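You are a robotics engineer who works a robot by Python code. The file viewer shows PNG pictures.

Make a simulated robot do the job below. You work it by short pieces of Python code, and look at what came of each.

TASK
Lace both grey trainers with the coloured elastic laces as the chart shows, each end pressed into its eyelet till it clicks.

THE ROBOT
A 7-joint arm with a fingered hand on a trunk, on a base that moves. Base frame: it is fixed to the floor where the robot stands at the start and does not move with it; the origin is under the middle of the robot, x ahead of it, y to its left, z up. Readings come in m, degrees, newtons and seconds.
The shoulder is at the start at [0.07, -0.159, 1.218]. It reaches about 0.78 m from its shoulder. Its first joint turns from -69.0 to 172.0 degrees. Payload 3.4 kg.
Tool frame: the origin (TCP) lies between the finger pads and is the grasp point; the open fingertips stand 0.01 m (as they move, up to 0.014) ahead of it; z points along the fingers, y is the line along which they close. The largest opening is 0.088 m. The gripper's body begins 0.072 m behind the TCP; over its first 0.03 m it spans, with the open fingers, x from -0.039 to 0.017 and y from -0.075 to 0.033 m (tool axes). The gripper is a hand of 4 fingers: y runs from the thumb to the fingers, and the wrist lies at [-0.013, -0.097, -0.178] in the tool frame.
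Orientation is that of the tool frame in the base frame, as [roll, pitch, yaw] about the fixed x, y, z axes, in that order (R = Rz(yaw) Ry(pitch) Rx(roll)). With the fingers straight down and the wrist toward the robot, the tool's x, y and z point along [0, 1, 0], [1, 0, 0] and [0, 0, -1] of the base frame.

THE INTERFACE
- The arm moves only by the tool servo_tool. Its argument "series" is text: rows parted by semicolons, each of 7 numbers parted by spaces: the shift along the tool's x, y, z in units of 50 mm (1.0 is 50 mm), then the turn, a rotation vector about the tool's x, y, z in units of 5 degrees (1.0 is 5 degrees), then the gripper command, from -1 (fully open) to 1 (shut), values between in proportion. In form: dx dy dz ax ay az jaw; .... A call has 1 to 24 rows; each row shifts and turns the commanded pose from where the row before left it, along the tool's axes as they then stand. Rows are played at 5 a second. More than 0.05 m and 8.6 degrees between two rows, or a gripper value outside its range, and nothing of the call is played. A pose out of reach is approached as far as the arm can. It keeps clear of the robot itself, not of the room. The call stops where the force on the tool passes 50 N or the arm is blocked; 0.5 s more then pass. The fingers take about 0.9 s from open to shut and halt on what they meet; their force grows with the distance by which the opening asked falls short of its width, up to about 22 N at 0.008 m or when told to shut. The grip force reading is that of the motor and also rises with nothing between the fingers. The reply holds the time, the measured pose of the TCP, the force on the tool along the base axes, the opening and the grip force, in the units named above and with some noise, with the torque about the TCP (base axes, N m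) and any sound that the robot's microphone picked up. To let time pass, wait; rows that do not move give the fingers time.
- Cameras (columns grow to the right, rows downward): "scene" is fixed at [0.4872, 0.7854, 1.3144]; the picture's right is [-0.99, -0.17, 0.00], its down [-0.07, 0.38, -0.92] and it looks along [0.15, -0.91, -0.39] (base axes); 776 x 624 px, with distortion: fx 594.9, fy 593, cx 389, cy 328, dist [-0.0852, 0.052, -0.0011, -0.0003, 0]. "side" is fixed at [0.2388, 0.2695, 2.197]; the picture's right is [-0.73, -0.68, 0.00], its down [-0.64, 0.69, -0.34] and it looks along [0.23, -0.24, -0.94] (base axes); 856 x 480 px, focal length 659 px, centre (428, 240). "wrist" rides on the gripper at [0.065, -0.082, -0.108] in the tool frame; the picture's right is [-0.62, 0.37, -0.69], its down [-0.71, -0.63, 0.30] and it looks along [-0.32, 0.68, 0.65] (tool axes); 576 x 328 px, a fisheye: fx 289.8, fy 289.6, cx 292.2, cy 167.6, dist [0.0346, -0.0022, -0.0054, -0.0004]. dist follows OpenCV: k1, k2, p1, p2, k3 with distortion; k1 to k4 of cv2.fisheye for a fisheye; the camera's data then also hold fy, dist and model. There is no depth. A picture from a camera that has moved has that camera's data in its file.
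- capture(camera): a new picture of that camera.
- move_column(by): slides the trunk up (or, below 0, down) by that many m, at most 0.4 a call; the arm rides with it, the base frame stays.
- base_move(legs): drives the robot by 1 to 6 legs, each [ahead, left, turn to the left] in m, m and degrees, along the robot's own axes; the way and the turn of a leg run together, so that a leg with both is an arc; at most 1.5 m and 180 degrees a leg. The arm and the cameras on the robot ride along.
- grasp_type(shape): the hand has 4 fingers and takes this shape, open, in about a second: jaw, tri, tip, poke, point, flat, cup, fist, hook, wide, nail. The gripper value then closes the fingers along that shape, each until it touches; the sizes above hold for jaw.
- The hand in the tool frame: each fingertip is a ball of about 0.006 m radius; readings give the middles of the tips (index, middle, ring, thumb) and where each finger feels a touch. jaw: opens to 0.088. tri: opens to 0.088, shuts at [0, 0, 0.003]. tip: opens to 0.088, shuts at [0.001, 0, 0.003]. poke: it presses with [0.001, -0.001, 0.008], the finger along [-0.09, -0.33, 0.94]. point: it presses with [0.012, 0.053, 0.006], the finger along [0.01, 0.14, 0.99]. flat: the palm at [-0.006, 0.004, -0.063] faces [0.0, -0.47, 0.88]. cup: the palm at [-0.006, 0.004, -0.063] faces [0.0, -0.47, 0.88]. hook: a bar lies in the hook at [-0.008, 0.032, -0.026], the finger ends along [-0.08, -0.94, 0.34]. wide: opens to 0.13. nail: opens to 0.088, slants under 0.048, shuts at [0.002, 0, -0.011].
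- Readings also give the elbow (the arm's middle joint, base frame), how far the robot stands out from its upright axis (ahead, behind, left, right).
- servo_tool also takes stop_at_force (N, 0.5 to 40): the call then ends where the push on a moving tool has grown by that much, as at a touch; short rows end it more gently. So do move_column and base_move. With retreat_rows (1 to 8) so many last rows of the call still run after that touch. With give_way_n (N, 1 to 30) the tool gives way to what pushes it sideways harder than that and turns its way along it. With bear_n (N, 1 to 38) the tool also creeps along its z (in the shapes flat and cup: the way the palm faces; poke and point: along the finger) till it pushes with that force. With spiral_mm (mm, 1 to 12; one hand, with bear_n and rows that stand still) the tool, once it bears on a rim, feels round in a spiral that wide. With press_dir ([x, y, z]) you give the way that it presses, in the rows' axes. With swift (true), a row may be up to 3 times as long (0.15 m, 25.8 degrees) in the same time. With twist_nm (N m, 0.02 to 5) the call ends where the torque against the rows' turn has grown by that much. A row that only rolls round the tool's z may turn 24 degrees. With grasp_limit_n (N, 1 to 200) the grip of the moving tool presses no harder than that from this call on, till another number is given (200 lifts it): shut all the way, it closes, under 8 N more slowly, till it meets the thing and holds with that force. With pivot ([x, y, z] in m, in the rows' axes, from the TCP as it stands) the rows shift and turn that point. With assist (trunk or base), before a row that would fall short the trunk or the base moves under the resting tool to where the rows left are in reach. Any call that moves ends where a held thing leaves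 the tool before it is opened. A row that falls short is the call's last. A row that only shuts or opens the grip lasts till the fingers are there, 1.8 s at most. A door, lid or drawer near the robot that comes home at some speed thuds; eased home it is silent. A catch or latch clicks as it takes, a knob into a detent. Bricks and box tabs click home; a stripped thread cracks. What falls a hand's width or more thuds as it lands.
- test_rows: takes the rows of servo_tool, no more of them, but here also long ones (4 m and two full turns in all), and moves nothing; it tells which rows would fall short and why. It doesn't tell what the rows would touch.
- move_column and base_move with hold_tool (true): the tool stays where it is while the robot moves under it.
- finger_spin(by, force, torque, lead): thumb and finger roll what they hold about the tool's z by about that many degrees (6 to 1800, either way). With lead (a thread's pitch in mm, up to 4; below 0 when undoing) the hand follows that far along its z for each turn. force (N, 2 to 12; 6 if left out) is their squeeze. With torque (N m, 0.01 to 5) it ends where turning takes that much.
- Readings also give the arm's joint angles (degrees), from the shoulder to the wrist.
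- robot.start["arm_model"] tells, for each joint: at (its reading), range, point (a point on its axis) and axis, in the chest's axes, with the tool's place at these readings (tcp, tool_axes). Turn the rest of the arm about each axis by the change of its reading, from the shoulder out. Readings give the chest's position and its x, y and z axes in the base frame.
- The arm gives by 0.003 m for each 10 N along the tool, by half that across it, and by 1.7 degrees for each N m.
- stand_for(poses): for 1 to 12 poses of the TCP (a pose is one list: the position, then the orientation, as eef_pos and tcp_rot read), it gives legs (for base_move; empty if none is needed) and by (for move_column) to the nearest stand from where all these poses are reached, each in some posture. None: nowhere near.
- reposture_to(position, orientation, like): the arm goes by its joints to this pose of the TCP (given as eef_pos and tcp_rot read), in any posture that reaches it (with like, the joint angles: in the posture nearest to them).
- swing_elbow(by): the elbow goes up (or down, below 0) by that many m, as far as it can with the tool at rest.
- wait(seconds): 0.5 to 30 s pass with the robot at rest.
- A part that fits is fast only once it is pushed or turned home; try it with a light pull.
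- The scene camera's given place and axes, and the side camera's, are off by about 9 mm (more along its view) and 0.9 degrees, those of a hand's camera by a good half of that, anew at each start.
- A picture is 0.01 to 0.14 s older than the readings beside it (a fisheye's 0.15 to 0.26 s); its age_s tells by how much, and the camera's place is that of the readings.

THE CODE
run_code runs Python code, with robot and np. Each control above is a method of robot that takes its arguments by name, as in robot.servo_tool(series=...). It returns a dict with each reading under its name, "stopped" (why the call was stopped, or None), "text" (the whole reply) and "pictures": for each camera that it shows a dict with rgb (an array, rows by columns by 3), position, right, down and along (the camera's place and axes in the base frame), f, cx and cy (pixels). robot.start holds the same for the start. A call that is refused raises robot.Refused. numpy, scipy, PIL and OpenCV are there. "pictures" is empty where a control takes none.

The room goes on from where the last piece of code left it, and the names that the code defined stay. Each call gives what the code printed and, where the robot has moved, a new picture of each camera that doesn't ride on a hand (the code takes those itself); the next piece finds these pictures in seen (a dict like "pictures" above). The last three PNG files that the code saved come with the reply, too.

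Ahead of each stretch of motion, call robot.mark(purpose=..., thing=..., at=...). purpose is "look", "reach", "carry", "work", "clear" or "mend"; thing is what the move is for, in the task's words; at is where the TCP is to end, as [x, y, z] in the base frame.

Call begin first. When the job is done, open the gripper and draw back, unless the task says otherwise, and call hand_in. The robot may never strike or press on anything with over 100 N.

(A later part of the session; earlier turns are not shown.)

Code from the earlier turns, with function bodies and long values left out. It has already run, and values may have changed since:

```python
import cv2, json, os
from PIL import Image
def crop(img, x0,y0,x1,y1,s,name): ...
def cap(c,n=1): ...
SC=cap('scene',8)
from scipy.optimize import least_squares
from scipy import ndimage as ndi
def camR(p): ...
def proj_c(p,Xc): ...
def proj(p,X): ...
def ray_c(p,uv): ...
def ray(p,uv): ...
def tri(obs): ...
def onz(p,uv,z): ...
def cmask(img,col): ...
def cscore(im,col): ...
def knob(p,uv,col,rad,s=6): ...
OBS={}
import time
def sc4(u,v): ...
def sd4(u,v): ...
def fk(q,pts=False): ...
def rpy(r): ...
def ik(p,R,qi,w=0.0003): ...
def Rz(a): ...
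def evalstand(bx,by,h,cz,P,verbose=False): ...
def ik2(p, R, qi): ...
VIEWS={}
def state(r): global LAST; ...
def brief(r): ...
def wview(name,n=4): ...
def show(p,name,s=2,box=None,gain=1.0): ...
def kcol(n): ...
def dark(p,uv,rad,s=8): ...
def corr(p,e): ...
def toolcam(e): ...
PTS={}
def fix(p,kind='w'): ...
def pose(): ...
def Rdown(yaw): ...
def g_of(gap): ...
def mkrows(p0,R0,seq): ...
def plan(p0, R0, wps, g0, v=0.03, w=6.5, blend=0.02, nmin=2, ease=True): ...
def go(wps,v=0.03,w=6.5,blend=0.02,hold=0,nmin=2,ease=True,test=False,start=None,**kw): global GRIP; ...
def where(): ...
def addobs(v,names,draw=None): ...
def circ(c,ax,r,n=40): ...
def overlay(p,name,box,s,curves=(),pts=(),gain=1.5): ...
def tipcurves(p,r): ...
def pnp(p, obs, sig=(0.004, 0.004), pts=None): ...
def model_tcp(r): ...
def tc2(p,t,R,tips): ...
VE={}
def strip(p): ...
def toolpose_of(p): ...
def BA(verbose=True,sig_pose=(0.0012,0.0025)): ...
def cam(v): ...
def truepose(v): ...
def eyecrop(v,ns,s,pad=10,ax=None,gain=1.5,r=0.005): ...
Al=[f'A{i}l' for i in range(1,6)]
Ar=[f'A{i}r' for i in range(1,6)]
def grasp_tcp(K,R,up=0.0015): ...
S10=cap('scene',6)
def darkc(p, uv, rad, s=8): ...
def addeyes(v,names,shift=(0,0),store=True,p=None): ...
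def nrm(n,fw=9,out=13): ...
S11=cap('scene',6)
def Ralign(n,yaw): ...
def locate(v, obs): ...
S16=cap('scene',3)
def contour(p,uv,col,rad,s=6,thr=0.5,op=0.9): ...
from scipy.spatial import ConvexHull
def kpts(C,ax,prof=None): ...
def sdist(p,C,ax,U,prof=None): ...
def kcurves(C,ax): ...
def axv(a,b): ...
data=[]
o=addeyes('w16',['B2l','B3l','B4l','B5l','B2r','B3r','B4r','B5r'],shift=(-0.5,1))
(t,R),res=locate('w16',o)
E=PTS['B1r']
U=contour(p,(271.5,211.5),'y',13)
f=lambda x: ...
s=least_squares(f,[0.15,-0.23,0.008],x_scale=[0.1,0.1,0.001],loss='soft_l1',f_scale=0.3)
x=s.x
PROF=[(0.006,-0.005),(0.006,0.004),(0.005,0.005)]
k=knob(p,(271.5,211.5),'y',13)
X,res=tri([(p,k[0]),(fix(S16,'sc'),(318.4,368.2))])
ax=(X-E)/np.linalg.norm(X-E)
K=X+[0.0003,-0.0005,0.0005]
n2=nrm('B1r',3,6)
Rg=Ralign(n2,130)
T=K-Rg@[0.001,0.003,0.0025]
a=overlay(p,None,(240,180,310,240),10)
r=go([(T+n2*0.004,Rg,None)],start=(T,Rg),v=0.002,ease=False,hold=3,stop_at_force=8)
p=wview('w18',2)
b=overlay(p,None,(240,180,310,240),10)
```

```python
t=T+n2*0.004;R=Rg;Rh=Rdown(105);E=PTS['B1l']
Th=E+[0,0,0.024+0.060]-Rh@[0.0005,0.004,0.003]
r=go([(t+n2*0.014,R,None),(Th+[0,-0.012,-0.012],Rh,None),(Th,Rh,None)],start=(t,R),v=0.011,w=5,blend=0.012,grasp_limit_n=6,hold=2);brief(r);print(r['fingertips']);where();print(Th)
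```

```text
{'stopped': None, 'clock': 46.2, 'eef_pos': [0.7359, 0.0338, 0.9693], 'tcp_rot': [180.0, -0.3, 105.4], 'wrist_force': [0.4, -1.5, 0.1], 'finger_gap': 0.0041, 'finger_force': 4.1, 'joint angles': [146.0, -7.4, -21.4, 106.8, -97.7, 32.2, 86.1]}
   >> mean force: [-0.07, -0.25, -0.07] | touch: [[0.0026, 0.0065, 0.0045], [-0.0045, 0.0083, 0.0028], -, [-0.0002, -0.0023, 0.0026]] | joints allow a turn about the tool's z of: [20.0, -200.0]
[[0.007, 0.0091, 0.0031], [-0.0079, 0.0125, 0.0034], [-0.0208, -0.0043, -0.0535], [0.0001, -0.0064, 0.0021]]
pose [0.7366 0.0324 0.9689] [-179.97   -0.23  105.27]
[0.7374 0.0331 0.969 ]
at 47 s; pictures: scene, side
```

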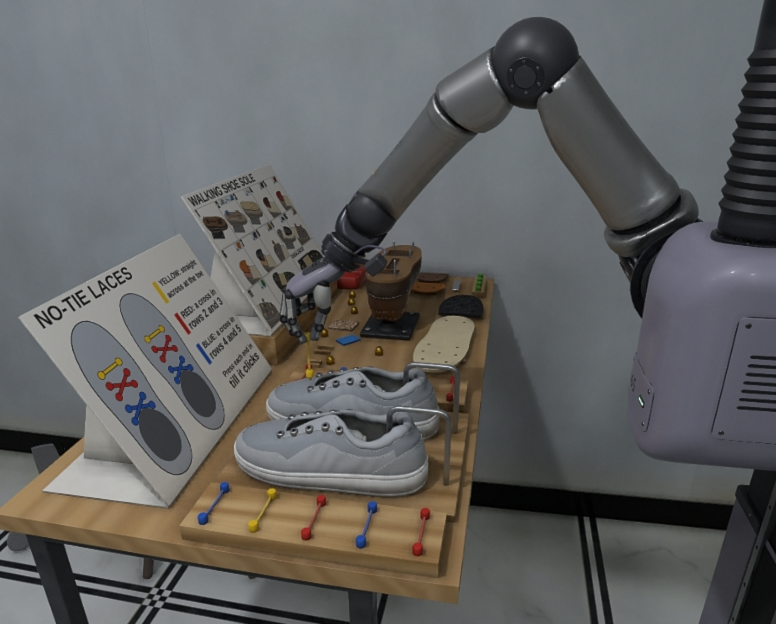

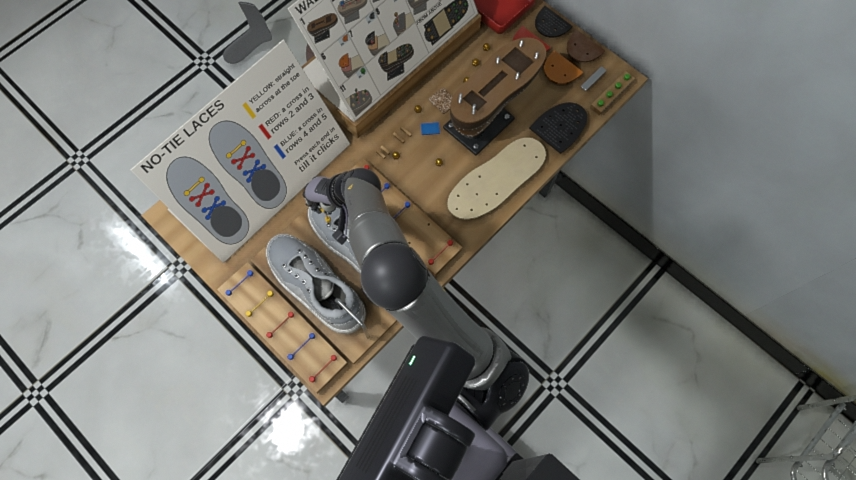

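```python
p=wview('w19',5);S19=cap('scene',5)
o=addeyes('w19',Al[:4]+Ar+['B1l','B2l','B3l','B1r','B2r','B3r'],shift=(-0.5,1));(t,R),res=locate('w19',o);print(np.abs(res).max(),t)
p=cam('w19');u=proj(p,t+R@[0,0.004,0.063])[0];k=knob(p,u,'y',9);us=proj(fix(S19,'sc'),t+R@[0,0.004,0.063])[0];ks=knob(S19,us,'y',4.5)
X,res=tri([(p,k[0]),(fix(S19,'sc'),ks[0])]);print('hang',res,'rel eyelet',X-PTS['B1l'],'in tool',R.T@(X-t))
up=np.array([0,0,1.]);cs=kcurves(X,up)+kcurves(X+[0,0,0.06],up)
Image.fromarray(np.vstack([overlay(p,None,(185,185,310,250),9),overlay(p,None,(185,185,310,250),9,cs)])).save('a.png')
q=fix(S19,'sc');Image.fromarray(np.hstack([overlay(q,None,(285,320,335,395),13),overlay(q,None,(285,320,335,395),13,cs)])).save('b.png')
```

```text
0.1978284523639644 [0.737  0.0334 0.9684]
hang [array([ 0.4, -0.3]), array([0.2, 0.1])] rel eyelet [-0.0007 -0.0018  0.0228] in tool [-0.0018  0.0032  0.0636]
at 47 s; pictures: a.png, b.png
```

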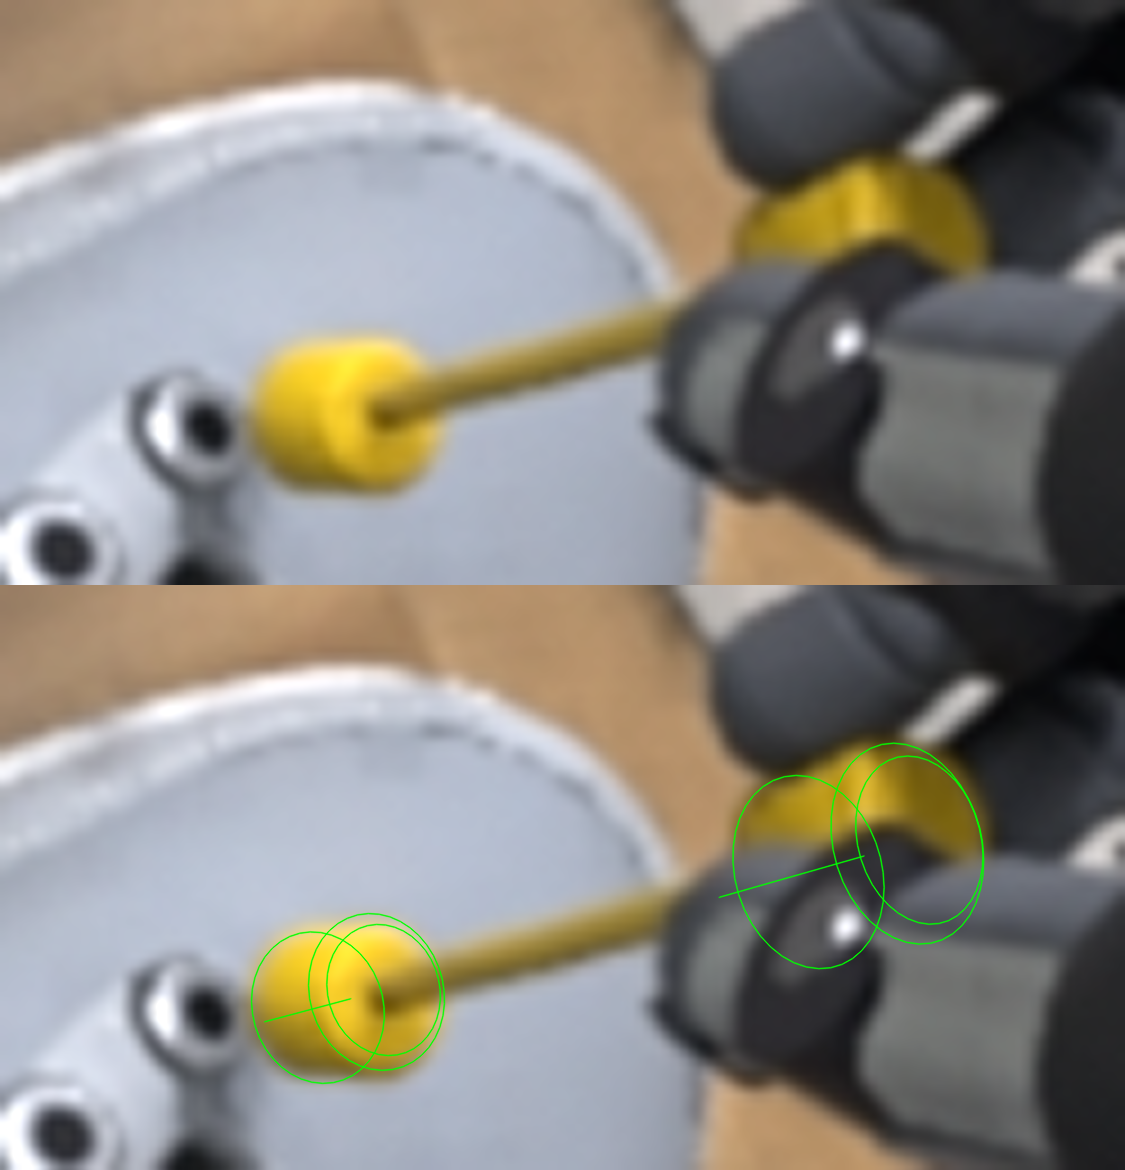

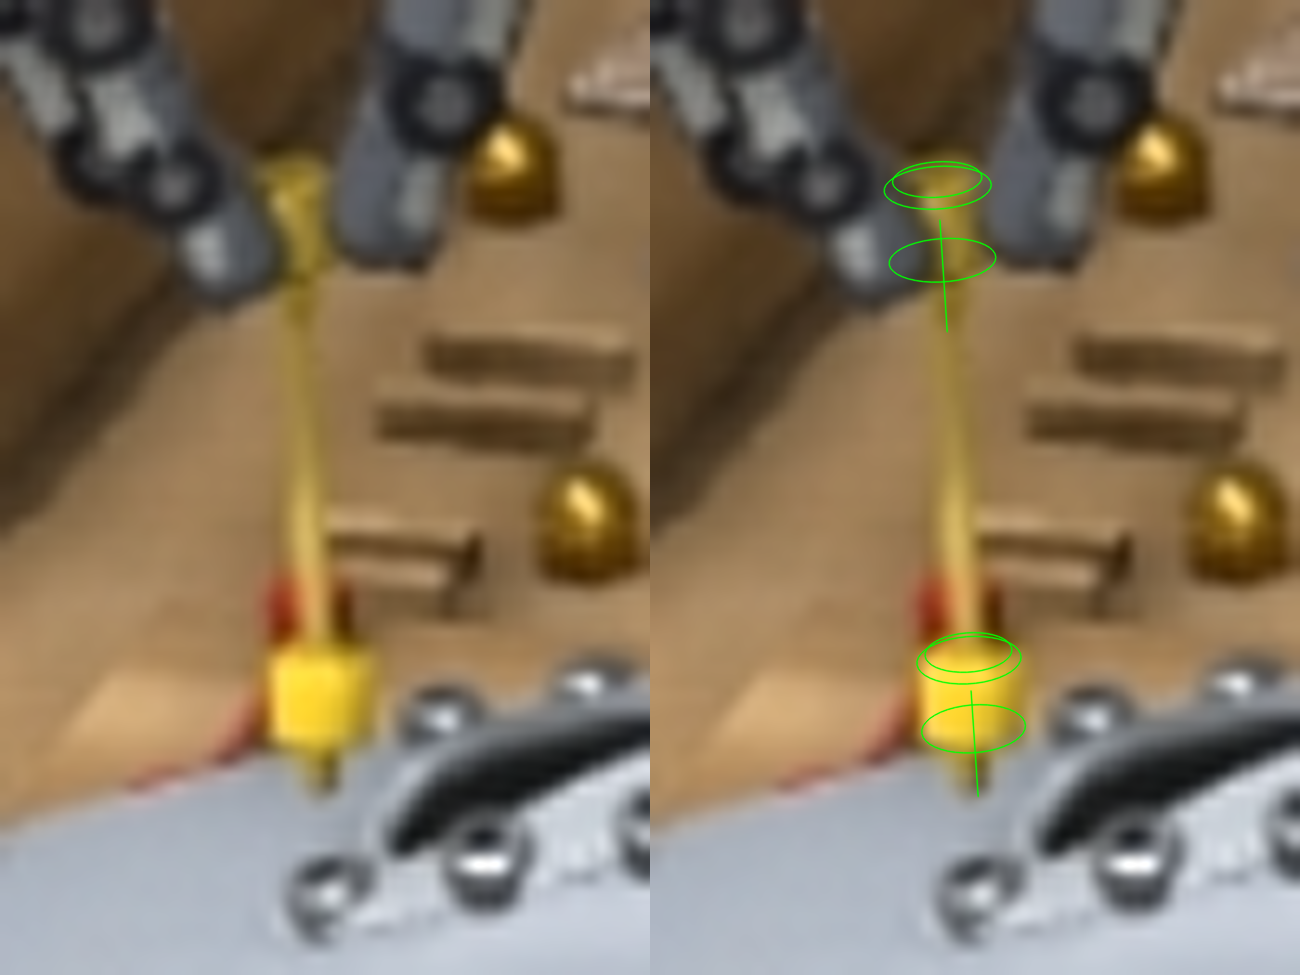

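```python
ims=[];sims=[]
for v in ['w9','w10','w19']: ims.append(overlay(VIEWS[v],None,(198,212,243,247),10,gain=1.2))
sims=[overlay(S10,None,(297,362,319,384),20,gain=1.2),overlay(S19,None,(298,362,320,384),20,gain=1.2)]
for i in range(2):
    r=state(robot.wait(seconds=0.6))
    p=wview(f'w20_{i}',4);S=cap('scene',4);ims.append(overlay(p,None,(198,212,243,247),10,gain=1.2));sims.append(overlay(S,None,(298,362,320,384),20,gain=1.2))
brief(r);ims.append(ims[0]*0)
Image.fromarray(np.vstack([np.hstack(ims[:3]),np.hstack(ims[3:])])).save('a.png');Image.fromarray(np.hstack(sims)).save('b.png')
```

```text
{'stopped': None, 'clock': 48.2, 'eef_pos': [0.7359, 0.0338, 0.9692], 'tcp_rot': [180.0, -0.3, 105.4], 'wrist_force': [0.0, -0.5, 0.3], 'finger_gap': 0.0041, 'finger_force': 4.1, 'joint angles': [146.0, -7.4, -21.4, 106.8, -97.8, 32.2, 86.1]}
   >> mean force: [-0.17, 0.31, 0.05] | touch: [[0.0027, 0.0068, 0.0042], [-0.0053, 0.0087, 0.0027], -, [-0.0007, -0.0014, 0.0033]]
at 48 s; pictures: scene, side, a.png, b.png
```

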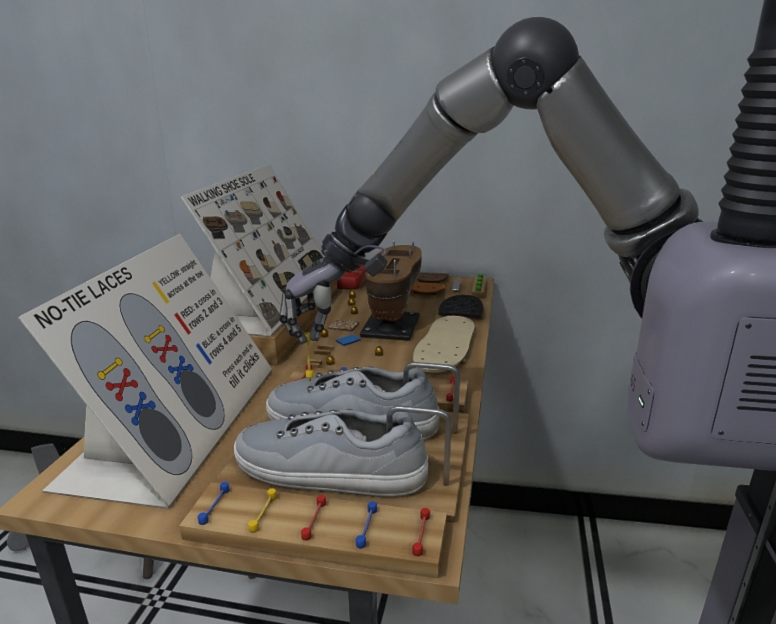

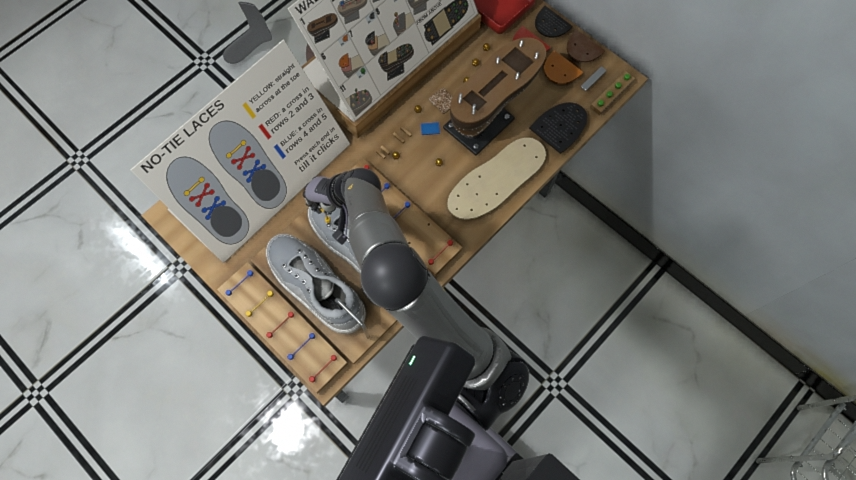

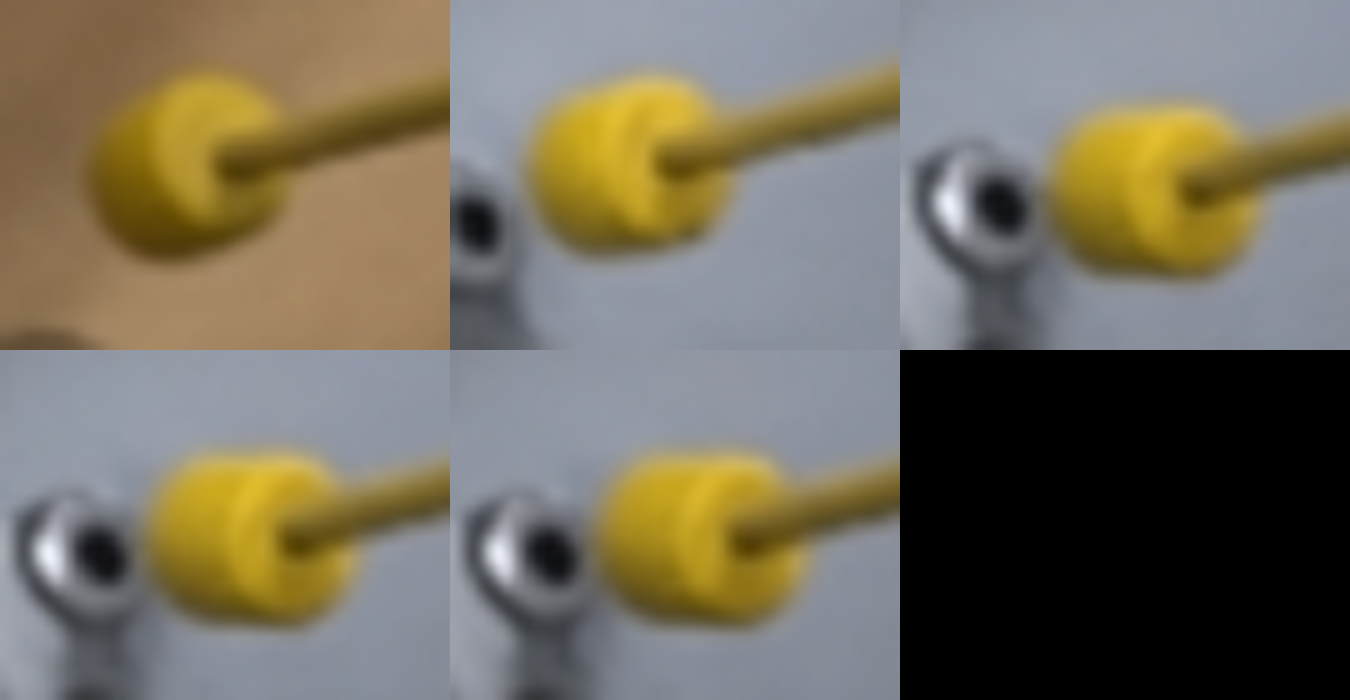

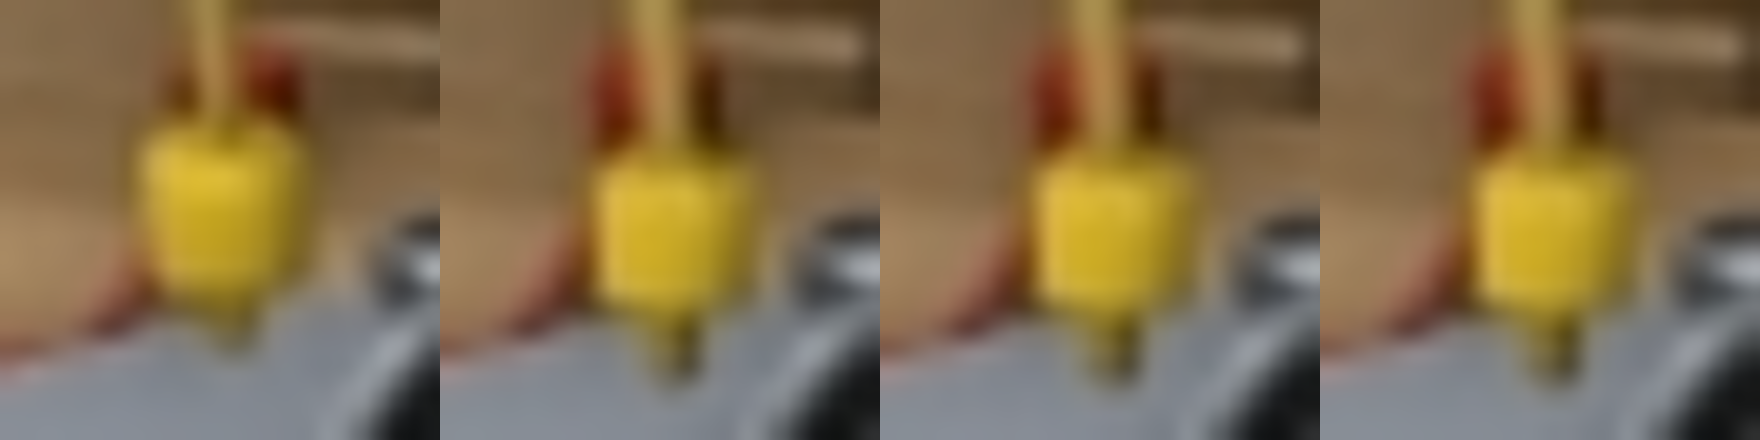

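```python
KR,KH,KC,PR,PL,CR=0.006,0.005,0.001,0.002,0.009,0.0016
def frame(ax):
    u=np.cross([0,1,0],ax);u/=np.linalg.norm(u);return np.array([u,np.cross(ax,u),ax])
def hit_cyl(o,d,r,z0,z1,k=0.0,zk=0.0):
    # side of a cone r(z)=r-k*(z-zk), local frame
    rr=r-k*(o[2]-zk);A=d[:,0]**2+d[:,1]**2-(k*d[:,2])**2;B=o[0]*d[:,0]+o[1]*d[:,1]+rr*k*d[:,2];C=o[0]**2+o[1]**2-rr**2
    D=B*B-A*C;ok=D>0;sq=np.sqrt(np.where(ok,D,0));T=np.full(len(d),np.inf)
    for sg in (1,-1):
        t=(-B+sg*sq)/np.where(np.abs(A)<1e-12,1e-12,A);z=o[2]+t*d[:,2];g=ok&(z>=z0)&(z<=z1)&(t>0)&(t<T);T=np.where(g,t,T)
    return T
def hit_disc(o,d,z,r):
    t=(z-o[2])/d[:,2];P=o[:2]+t[:,None]*d[:,:2];return np.where(((P**2).sum(1)<r*r)&(t>0),t,np.inf)
def hit_sph(o,d,c,r):
    oc=o-c;B=d@oc;D=B*B-(oc@oc-r*r);return np.where(D>0,-B-np.sqrt(np.maximum(D,0)),np.inf)
class Patch:
    def __init__(s,p,uv,rad,S=5,sig=0.75,bg=None):
        s.x0,s.y0=int(round(uv[0]-rad)),int(round(uv[1]-rad));s.n=int(2*rad)+1;s.S=S;s.sig=sig
        g=(np.arange(s.n*S)+.5)/S-.5;U,V=np.meshgrid(s.x0+g,s.y0+g);s.d=ray(p,np.c_[U.ravel(),V.ravel()]);s.o=np.array(p['position'])
        s.I=p['avg'][s.y0:s.y0+s.n,s.x0:s.x0+s.n].reshape(-1,3).astype(float)
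        yy,xx=np.mgrid[:s.n,:s.n];s.xx=(xx.ravel()/s.n-.5)*2;s.yy=(yy.ravel()/s.n-.5)*2
        s.bg=None if bg is None else bg[s.y0:s.y0+s.n,s.x0:s.x0+s.n].reshape(-1,3).astype(float);s.w=np.ones(s.n*s.n)
    def down(s,A):
        A=A.reshape(s.n*s.S,s.n*s.S,-1).astype(np.float32);A=ndi.gaussian_filter(A.reshape(s.n,s.S,s.n,s.S,-1).mean((1,3)),(s.sig,s.sig,0),mode='nearest');return A.reshape(s.n*s.n,-1)
    def basis(s,C,ax,cord=True):
        F=frame(ax);o=F@(s.o-C);d=s.d@F.T
        Ts=[hit_cyl(o,d,KR,-KH,KH-KC),hit_cyl(o,d,KR,KH-KC,KH,1.0,KH-KC),hit_disc(o,d,KH,KR-KC),hit_disc(o,d,-KH,KR),
            np.minimum(hit_cyl(o,d,PR,-KH-PL+PR,-KH),hit_sph(o,d,np.array([0,0,-KH-PL+PR]),PR))]
        if cord: oc=s.o-C;Ts.append(hit_cyl(oc,s.d,CR,0,0.05))
        Ts=np.array(Ts);k=Ts.argmin(0);T=Ts.min(0);hit=np.isfinite(T);T=np.where(hit,T,0);P=o+T[:,None]*d
        cx,cy=P[:,0]/KR,P[:,1]/KR;m=[(k==i)&hit for i in range(len(Ts))];sc=m[0]|m[1]
        cols=[sc,sc*cx,sc*cy,sc*(cx*cx-cy*cy),sc*cx*cy,m[1],m[1]*cx,m[1]*cy,m[2],m[2]*cx,m[2]*cy,m[3]|m[4],m[4]*(cx+cy)]
        if cord: Q=(oc+T[:,None]*s.d)/CR;cols+=[m[5],m[5]*Q[:,0],m[5]*Q[:,1]]
        B=s.down(np.array(cols+[hit],np.float32).T);return B[:,:-1],B[:,-1]
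    def res(s,C,ax,cord=True,img=False):
        B,a=s.basis(C,ax,cord);b=1-a;out=[]
        for c in range(3):
            bgc=[b,b*s.xx,b*s.yy] if s.bg is None else [b*s.bg[:,c]/100]
            A=np.c_[B,np.array(bgc).T];Aw=A*s.w[:,None]
            x=np.linalg.solve(Aw.T@Aw+1e-3*np.eye(A.shape[1]),Aw.T@(s.I[:,c]*s.w));out.append(A@x)
        M=np.array(out).T
        return (M,a) if img else ((M-s.I)*s.w[:,None]).ravel()
    def reweight(s,C,ax,cord=True):
        M,a=s.res(C,ax,cord,True);e=np.linalg.norm(M-s.I,axis=1)
        near=ndi.binary_dilation((a>0.15).reshape(s.n,s.n),iterations=2).ravel();s.w=near/np.sqrt(1+(e/14)**2)
    def pic(s,C,ax,cord=True,size=400):
        M,a=s.res(C,ax,cord,True);return np.hstack([cv2.resize(np.clip(Z*1.2,0,255).reshape(s.n,s.n,3).astype(np.uint8),(size,size),interpolation=cv2.INTER_CUBIC) for Z in (s.I,M)])
def gn(f,x,steps,it=8):
    x=np.array(x,float);steps=np.array(steps,float);r=f(x);lam=1e-3
    for _ in range(it):
        J=np.array([(f(x+np.eye(len(x))[i]*steps)-f(x-np.eye(len(x))[i]*steps))/2 for i in range(len(x))]).T;H=J.T@J;g=J.T@r;done=True
        for _ in range(5):
            dx=-np.linalg.solve(H+lam*np.diag(np.diag(H)),g);r2=f(x+dx*steps)
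            if r2@r2<r@r: x=x+dx*steps;r=r2;lam/=3;done=np.abs(dx).max()<0.15;break
            lam=lam*10+0.01
        if done: break
    return x
def fithang(pw,ps,X0,ax0=(0,0),cord=True,bg=None,name='a.png'):
    A=Patch(pw,proj(pw,X0)[0],16,S=4);Ps=[A]
    if ps is not None: B=Patch(ps,proj(ps,X0-[0,0,0.003])[0],11,S=6,sig=0.65,bg=bg);Ps.append(B)
    x=np.r_[X0,ax0]
    for it in range(2):
        for P_ in Ps: P_.reweight(x[:3],axv(*x[3:]),cord)
        x=gn(lambda x:np.concatenate([P_.res(x[:3],axv(*x[3:]),cord) for P_ in Ps]+([] if ps is not None else [[(x[2]-X0[2])*1e6]])),x,[0.00015]*3+[0.025]*2,6)
    C,ax=x[:3],axv(*x[3:])
    if name: Image.fromarray(np.vstack([P_.pic(C,ax,cord) for P_ in Ps])).save(name)
    return C,ax
t0=time.time()
VE['w20_1']=VE['w19'];VIEWS['w20_1'].update({k:VIEWS['w19'][k] for k in ['position','right','down','along','tcp']})
C,ax=fithang(cam('w20_1'),fix(S,'sc'),X,bg=SC['avg']);print(time.time()-t0,'centre',(C-E)*1000,'lean',np.degrees(np.arctan(ax[:2]/ax[2])),'tip',(C-ax*0.014-E)*1000)
C1,ax1=fithang(cam('w20_1'),None,C,name=None);print('wrist only',(C1-E)*1000,np.degrees(np.arctan(ax1[:2]/ax1[2])),(C1-ax1*0.014-E)*1000)
C0,ax0=fithang(cam('w10'),fix(S10,'sc'),E+[0,0.001,0.0265],bg=SC['avg'],name='b.png');print('first try',(C0-E)*1000,np.degrees(np.arctan(ax0[:2]/ax0[2])),(C0-ax0*0.014-E)*1000)
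C0,ax0=fithang(cam('w11'),fix(S11,'sc'),E+[0,0.0005,0.0142],cord=False,bg=SC['avg'],name='c.png');print('first try standing',(C0-E)*1000,np.degrees(np.arctan(ax0[:2]/ax0[2])),(C0-ax0*0.014-E)*1000)
```

```text
4.660444736480713 centre [-1.2706 -1.5487 23.188 ] lean [-4.3143 -6.3311] tip [-0.2238 -0.0092  9.3123]
wrist only [-1.3192 -1.534  23.187 ] [-3.9913 -5.6136] [-0.3494 -0.1679  9.2876]
first try [-0.237   1.2282 26.7058] [-5.8308  2.9844] [ 1.1834  0.5031 12.7969]
first try standing [-0.2525  0.1611 13.4956] [ 1.8263 -1.9465] [-0.6984  0.6364 -0.4893]
at 48 s; pictures: a.png, b.png, c.png
```

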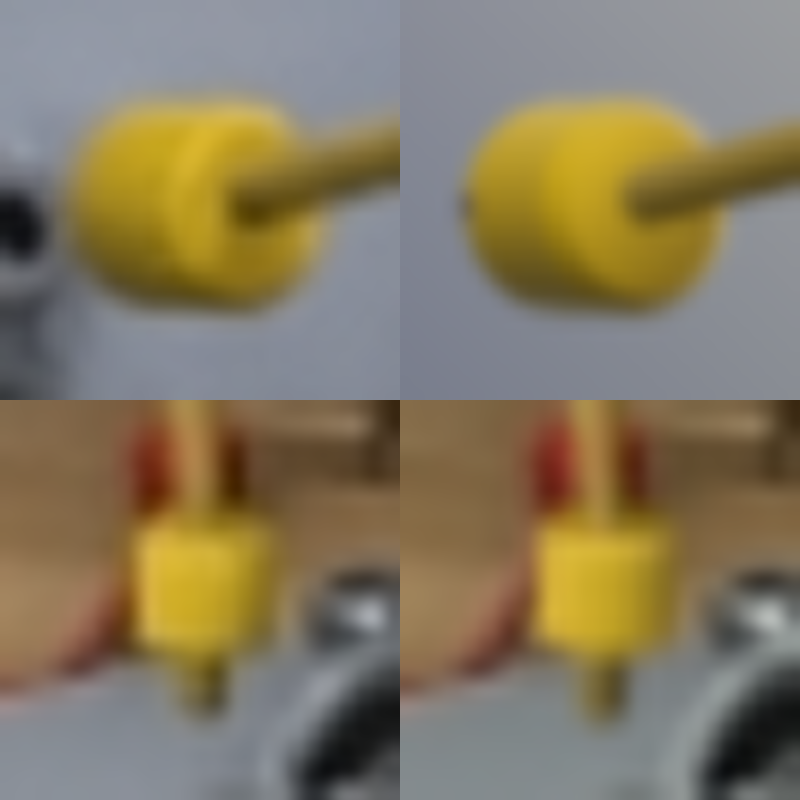

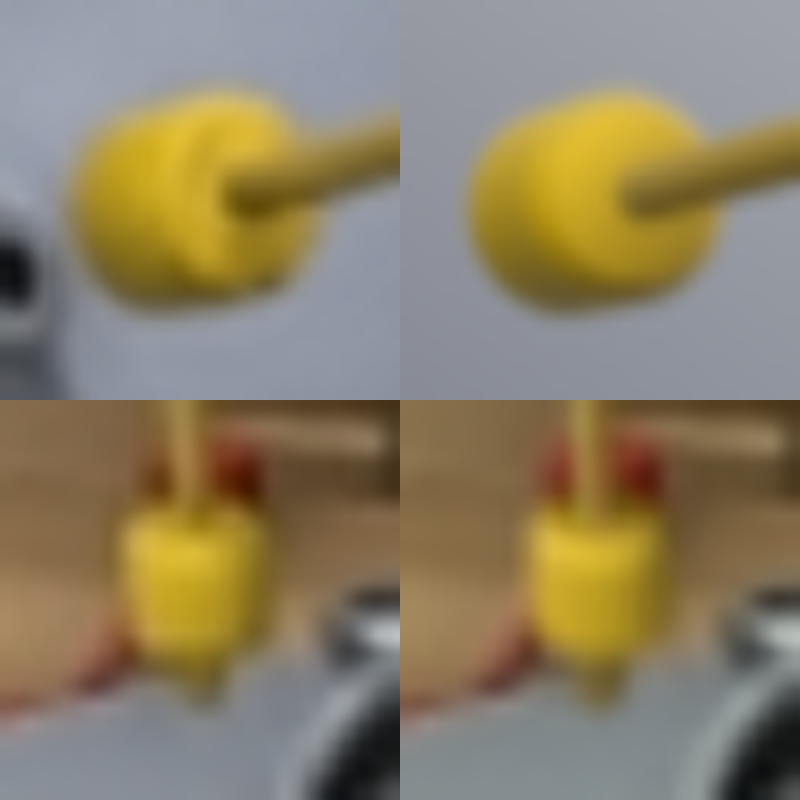

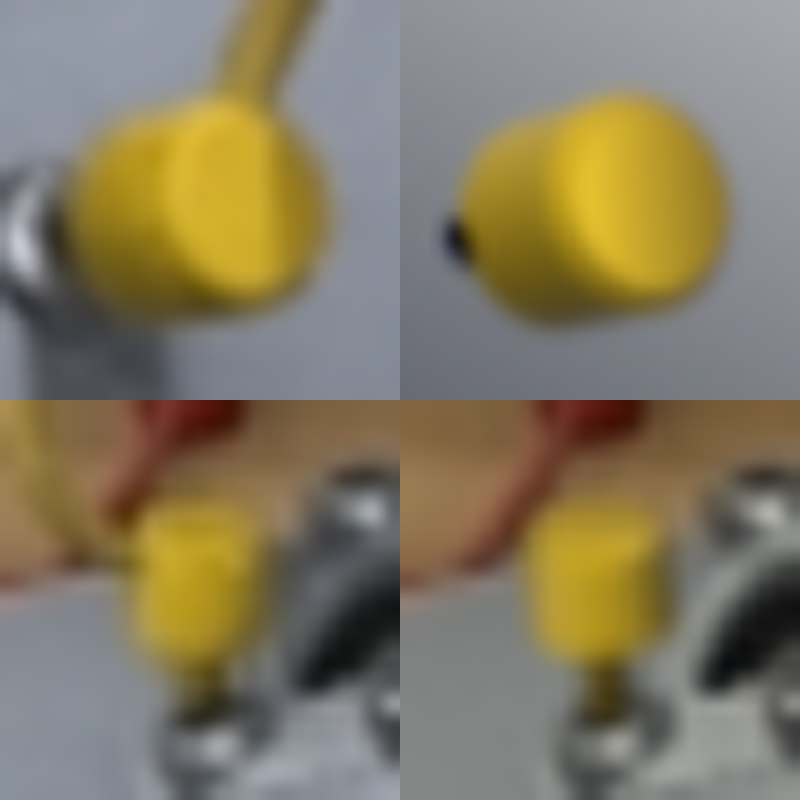

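```python
up=np.array([0,0,1.])
sets=[('w5','R30'),('w5','R31'),('w5','R40'),('w4','R30'),('w4','R41'),('w4','R40'),('w5','R20')]
PP=[]
for v,n in sets:
    p=cam(v);rad=0.0068*290/np.linalg.norm(PTS[n]-p['position']);P_=Patch(p,proj(p,PTS[n])[0],int(rad*1.5)+2,S=4);P_.reweight(PTS[n],up,False);PP.append(P_)
def f(x):
    global KR,KH,KC
    KR,KH,KC=x[:3]
    for P_ in PP: P_.sig=x[3]
    return np.concatenate([P_.res(PTS[n]+np.r_[OFF[i],0],up,False) for i,(P_,(v,n)) in enumerate(zip(PP,sets))])
OFF=np.zeros((len(sets),2));x=np.array([0.006,0.005,0.001,0.75])
for it in range(3):
    for i,(P_,(v,n)) in enumerate(zip(PP,sets)):
        OFF[i]=gn(lambda o:P_.res(PTS[n]+np.r_[o,0],up,False),OFF[i],[0.00015]*2,4);P_.reweight(PTS[n]+np.r_[OFF[i],0],up,False)
    x=gn(f,x,[0.0001,0.0001,0.0001,0.05],4);f(x);print(x*[1000,1000,1000,1])
ims=[]
for i,(P_,(v,n)) in enumerate(zip(PP,sets)):
    y=gn(lambda o:P_.res(PTS[n]+np.r_[o[:2],0],axv(*o[2:]),False),np.r_[OFF[i],0,0],[0.00015]*2+[0.025]*2,6);print(v,n,y[:2]*1000,np.degrees(y[2:]))
    ims.append(P_.pic(PTS[n]+np.r_[y[:2],0],axv(*y[2:]),False,300))
ims.append(ims[0]*0)
Image.fromarray(np.hstack([np.vstack(ims[:4]),np.vstack(ims[4:])])).save('a.png')
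```

```text
[5.9808 5.1667 1.201  0.8597]
[5.9777 5.2386 1.2699 0.8887]
[5.9635 5.2861 1.2958 0.8979]
w5 R30 [-0.0982 -0.099 ] [-1.0513  2.4108]
w5 R31 [-0.4658 -0.1502] [-2.7015  2.621 ]
w5 R40 [-0.3155 -0.3097] [2.0236 4.279 ]
w4 R30 [0.0049 0.0946] [-0.3672  2.2669]
w4 R41 [-0.033  -0.5474] [0.1451 6.5705]
w4 R40 [-0.1769 -0.2733] [0.6961 1.4342]
w5 R20 [-0.6697 -0.286 ] [-2.2509  2.0826]
at 48 s; pictures: a.png
```

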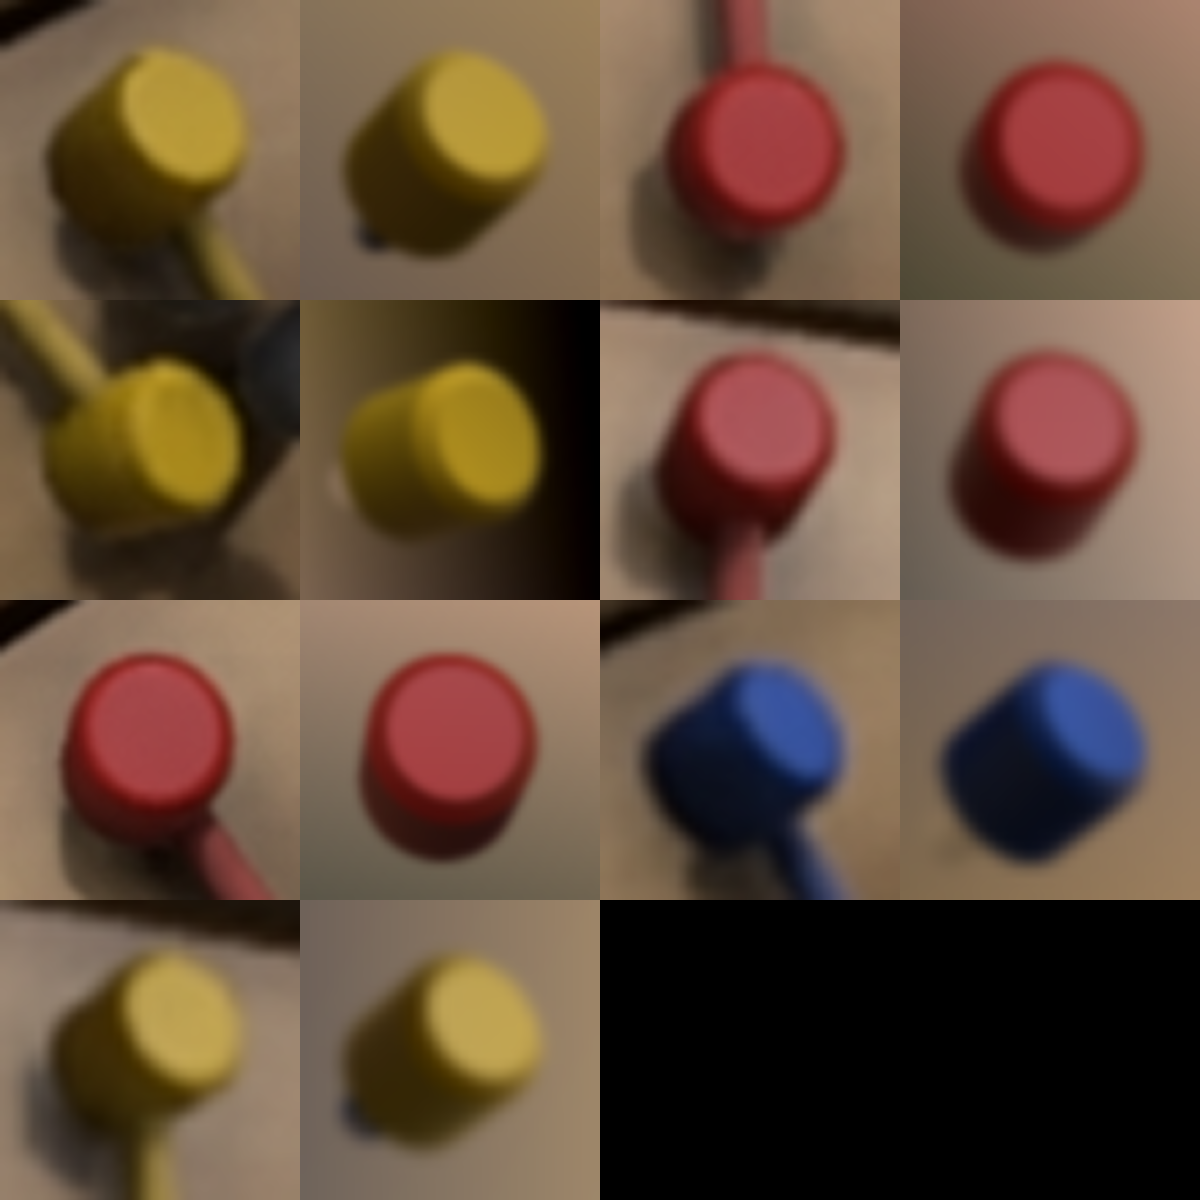

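```python
KR,KH,KC=0.006,0.005,0.0011
def basis(s,C,ax,cord=True):
    F=frame(ax);o=F@(s.o-C);d=s.d@F.T
    Ts=[hit_cyl(o,d,KR,-KH,KH-KC),hit_cyl(o,d,KR,KH-KC,KH,1.0,KH-KC),hit_disc(o,d,KH,KR-KC),hit_disc(o,d,-KH,KR),
        np.minimum(hit_cyl(o,d,PR,-KH-PL+PR,-KH),hit_sph(o,d,np.array([0,0,-KH-PL+PR]),PR))]
    if cord: oc=s.o-C;Ts.append(hit_cyl(oc,s.d,CR,0,0.05))
    Ts=np.array(Ts);k=Ts.argmin(0);T=Ts.min(0);hit=np.isfinite(T);T=np.where(hit,T,0);P=o+T[:,None]*d
    cx,cy=P[:,0]/KR,P[:,1]/KR;m=[(k==i)&hit for i in range(len(Ts))];sc=m[0]|m[1]
    h=m[0]+m[1]*0.75;top=m[2]+m[1]*0.75
    cols=[sc|m[2],h*cx,h*cy,h*(cx*cx-cy*cy),h*cx*cy,top,m[2]*cx,m[2]*cy,m[3]|m[4]]
    if cord: Q=(oc+T[:,None]*s.d)/CR;cols+=[m[5],m[5]*Q[:,0],m[5]*Q[:,1]]
    B=s.down(np.array(cols+[hit],np.float32).T);return B[:,:-1],B[:,-1]
Patch.basis=basis
def rep(tag,C,ax,E): print(tag,'centre',((C-E)*1000).round(1),'lean',np.degrees(np.arctan(ax[:2]/ax[2])).round(1),'tip',((C-ax*0.014-E)*1000).round(1))
for a0 in [(0,0),(0.15,-0.15)]:
    C,ax=fithang(cam('w20_1'),fix(S,'sc'),X,a0,bg=SC['avg']);rep('both',C,ax,E)
    C1,ax1=fithang(cam('w20_1'),None,C,a0,name='b.png');rep('wrist',C1,ax1,E)
hole=[(cam('w7'),darkc(VIEWS['w7'],(242.2,220.8),3.5)[0]),(cam('w9'),darkc(VIEWS['w9'],(218.6,266),2.5)[0])]
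print('hole ray at knob xy',[ (lambda d,o:o+d*np.linalg.lstsq(d[:2,None],(PTS['R31']-o)[:2],rcond=None)[0][0])(ray(p,u)[0],p['position']) for p,u in hole],PTS['R31'])
print('scene resid eyelet',proj(cam('sc'),E)-OBS['B1l']['sc'],proj(cam('sc'),PTS['B2l'])-OBS['B2l']['sc'])
```

```text
both centre [-1.2 -1.5 23. ] lean [-4.1 -5.8] tip [-0.2 -0.1  9.1]
wrist centre [-1.2 -1.5 23. ] lean [-7.7 -4.2] tip [ 0.6 -0.5  9.2]
both centre [-0.7 -1.8 22.5] lean [  6.8 -12. ] tip [-2.3  1.1  8.9]
wrist centre [-0.8 -1.8 22.5] lean [  8.7 -11.9] tip [-2.9  1.1  9. ]
hole ray at knob xy [array([ 0.5986, -0.1281,  0.821 ]), array([ 0.5991, -0.1272,  0.8222])] [ 0.5991 -0.1272  0.8275]
scene resid eyelet [[ 0.0098 -0.0475]] [[0.1814 0.2653]]
at 48 s; pictures: a.png, b.png
```

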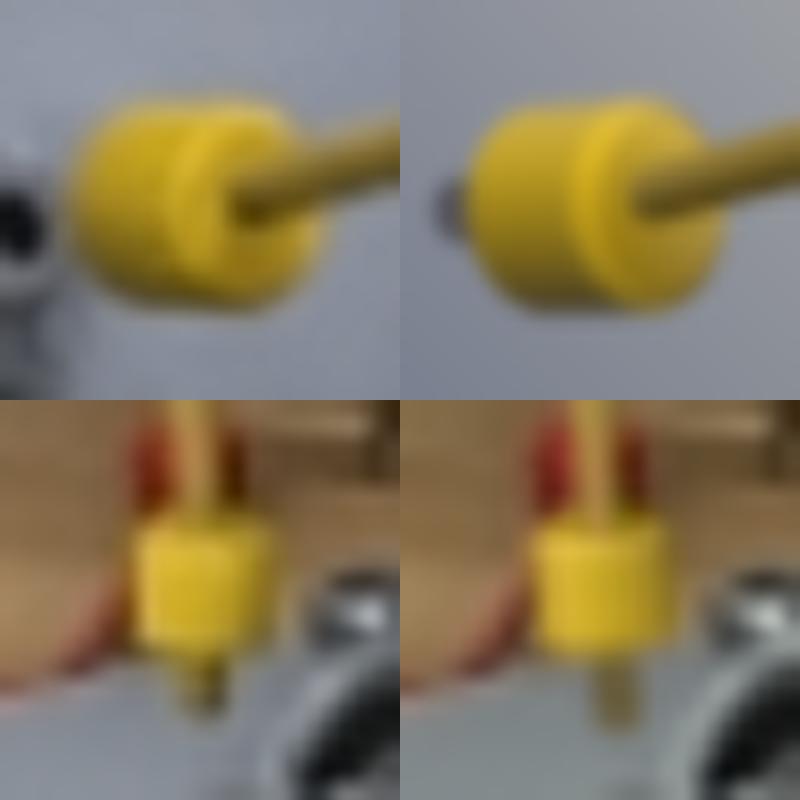

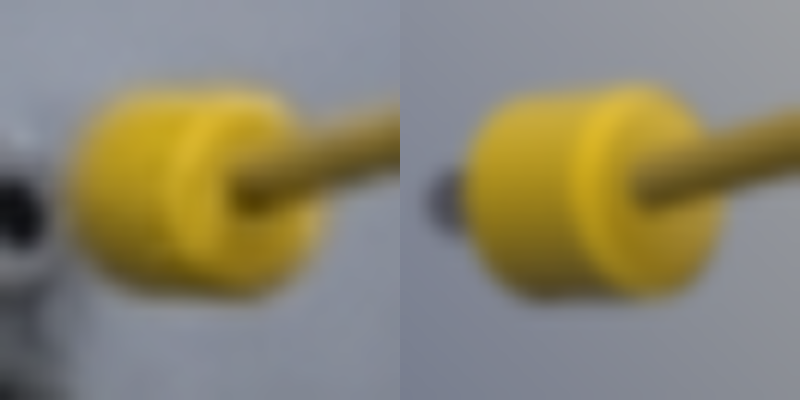

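```python
t,R=truepose('w19')
robot.mark(purpose='carry',thing='yellow lace',at=(t+[0.0004,0,-0.015]).tolist())
r=go([(t+[0.0004,-0.0001,-0.005],R,None),(t+[0.0004,-0.0001,-0.011],R,None),(t+[0.0008,0.001,-0.015],R,None)],start=(t,R),v=0.003,blend=0.001,hold=1);brief(r)
p=wview('w21',4);S=cap('scene',4)
o=addeyes('w21',Al[:4]+Ar+['B2l','B3l','B1r','B2r','B3r'],shift=(-0.5,1));(t1,R1),res=locate('w21',o);print(np.abs(res).max(),(t1-t)*1000)
overlay(p,'b.png',(185,185,310,250),9,gain=1.2);overlay(S,'c.png',(285,335,335,400),13)
C,ax=fithang(cam('w21'),fix(S,'sc'),E+[0,0,0.012],cord=False,bg=SC['avg']);rep('now',C,ax,E)
```

```text
{'stopped': None, 'clock': 49.9, 'eef_pos': [0.7375, 0.0337, 0.955], 'tcp_rot': [-179.9, -0.3, 105.4], 'wrist_force': [0.0, 0.5, -0.1], 'finger_gap': 0.0041, 'finger_force': 4.6, 'joint angles': [144.6, -5.2, -19.6, 106.8, -95.7, 29.7, 82.6]}
   >> touch: [[0.0034, 0.006, 0.004], [-0.0051, 0.0088, 0.0025], -, [-0.0002, -0.0018, 0.0036]] | joints allow a turn about the tool's z of: [30.0, -200.0]
0.2335002219876401 [  0.9986   0.6086 -14.6651]
now centre [ 0.1  0.  11.9] lean [ 0.2 -0.5] tip [ 0.1  0.1 -2.1]
at 50 s; pictures: scene, side, b.png, c.png, a.png
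```

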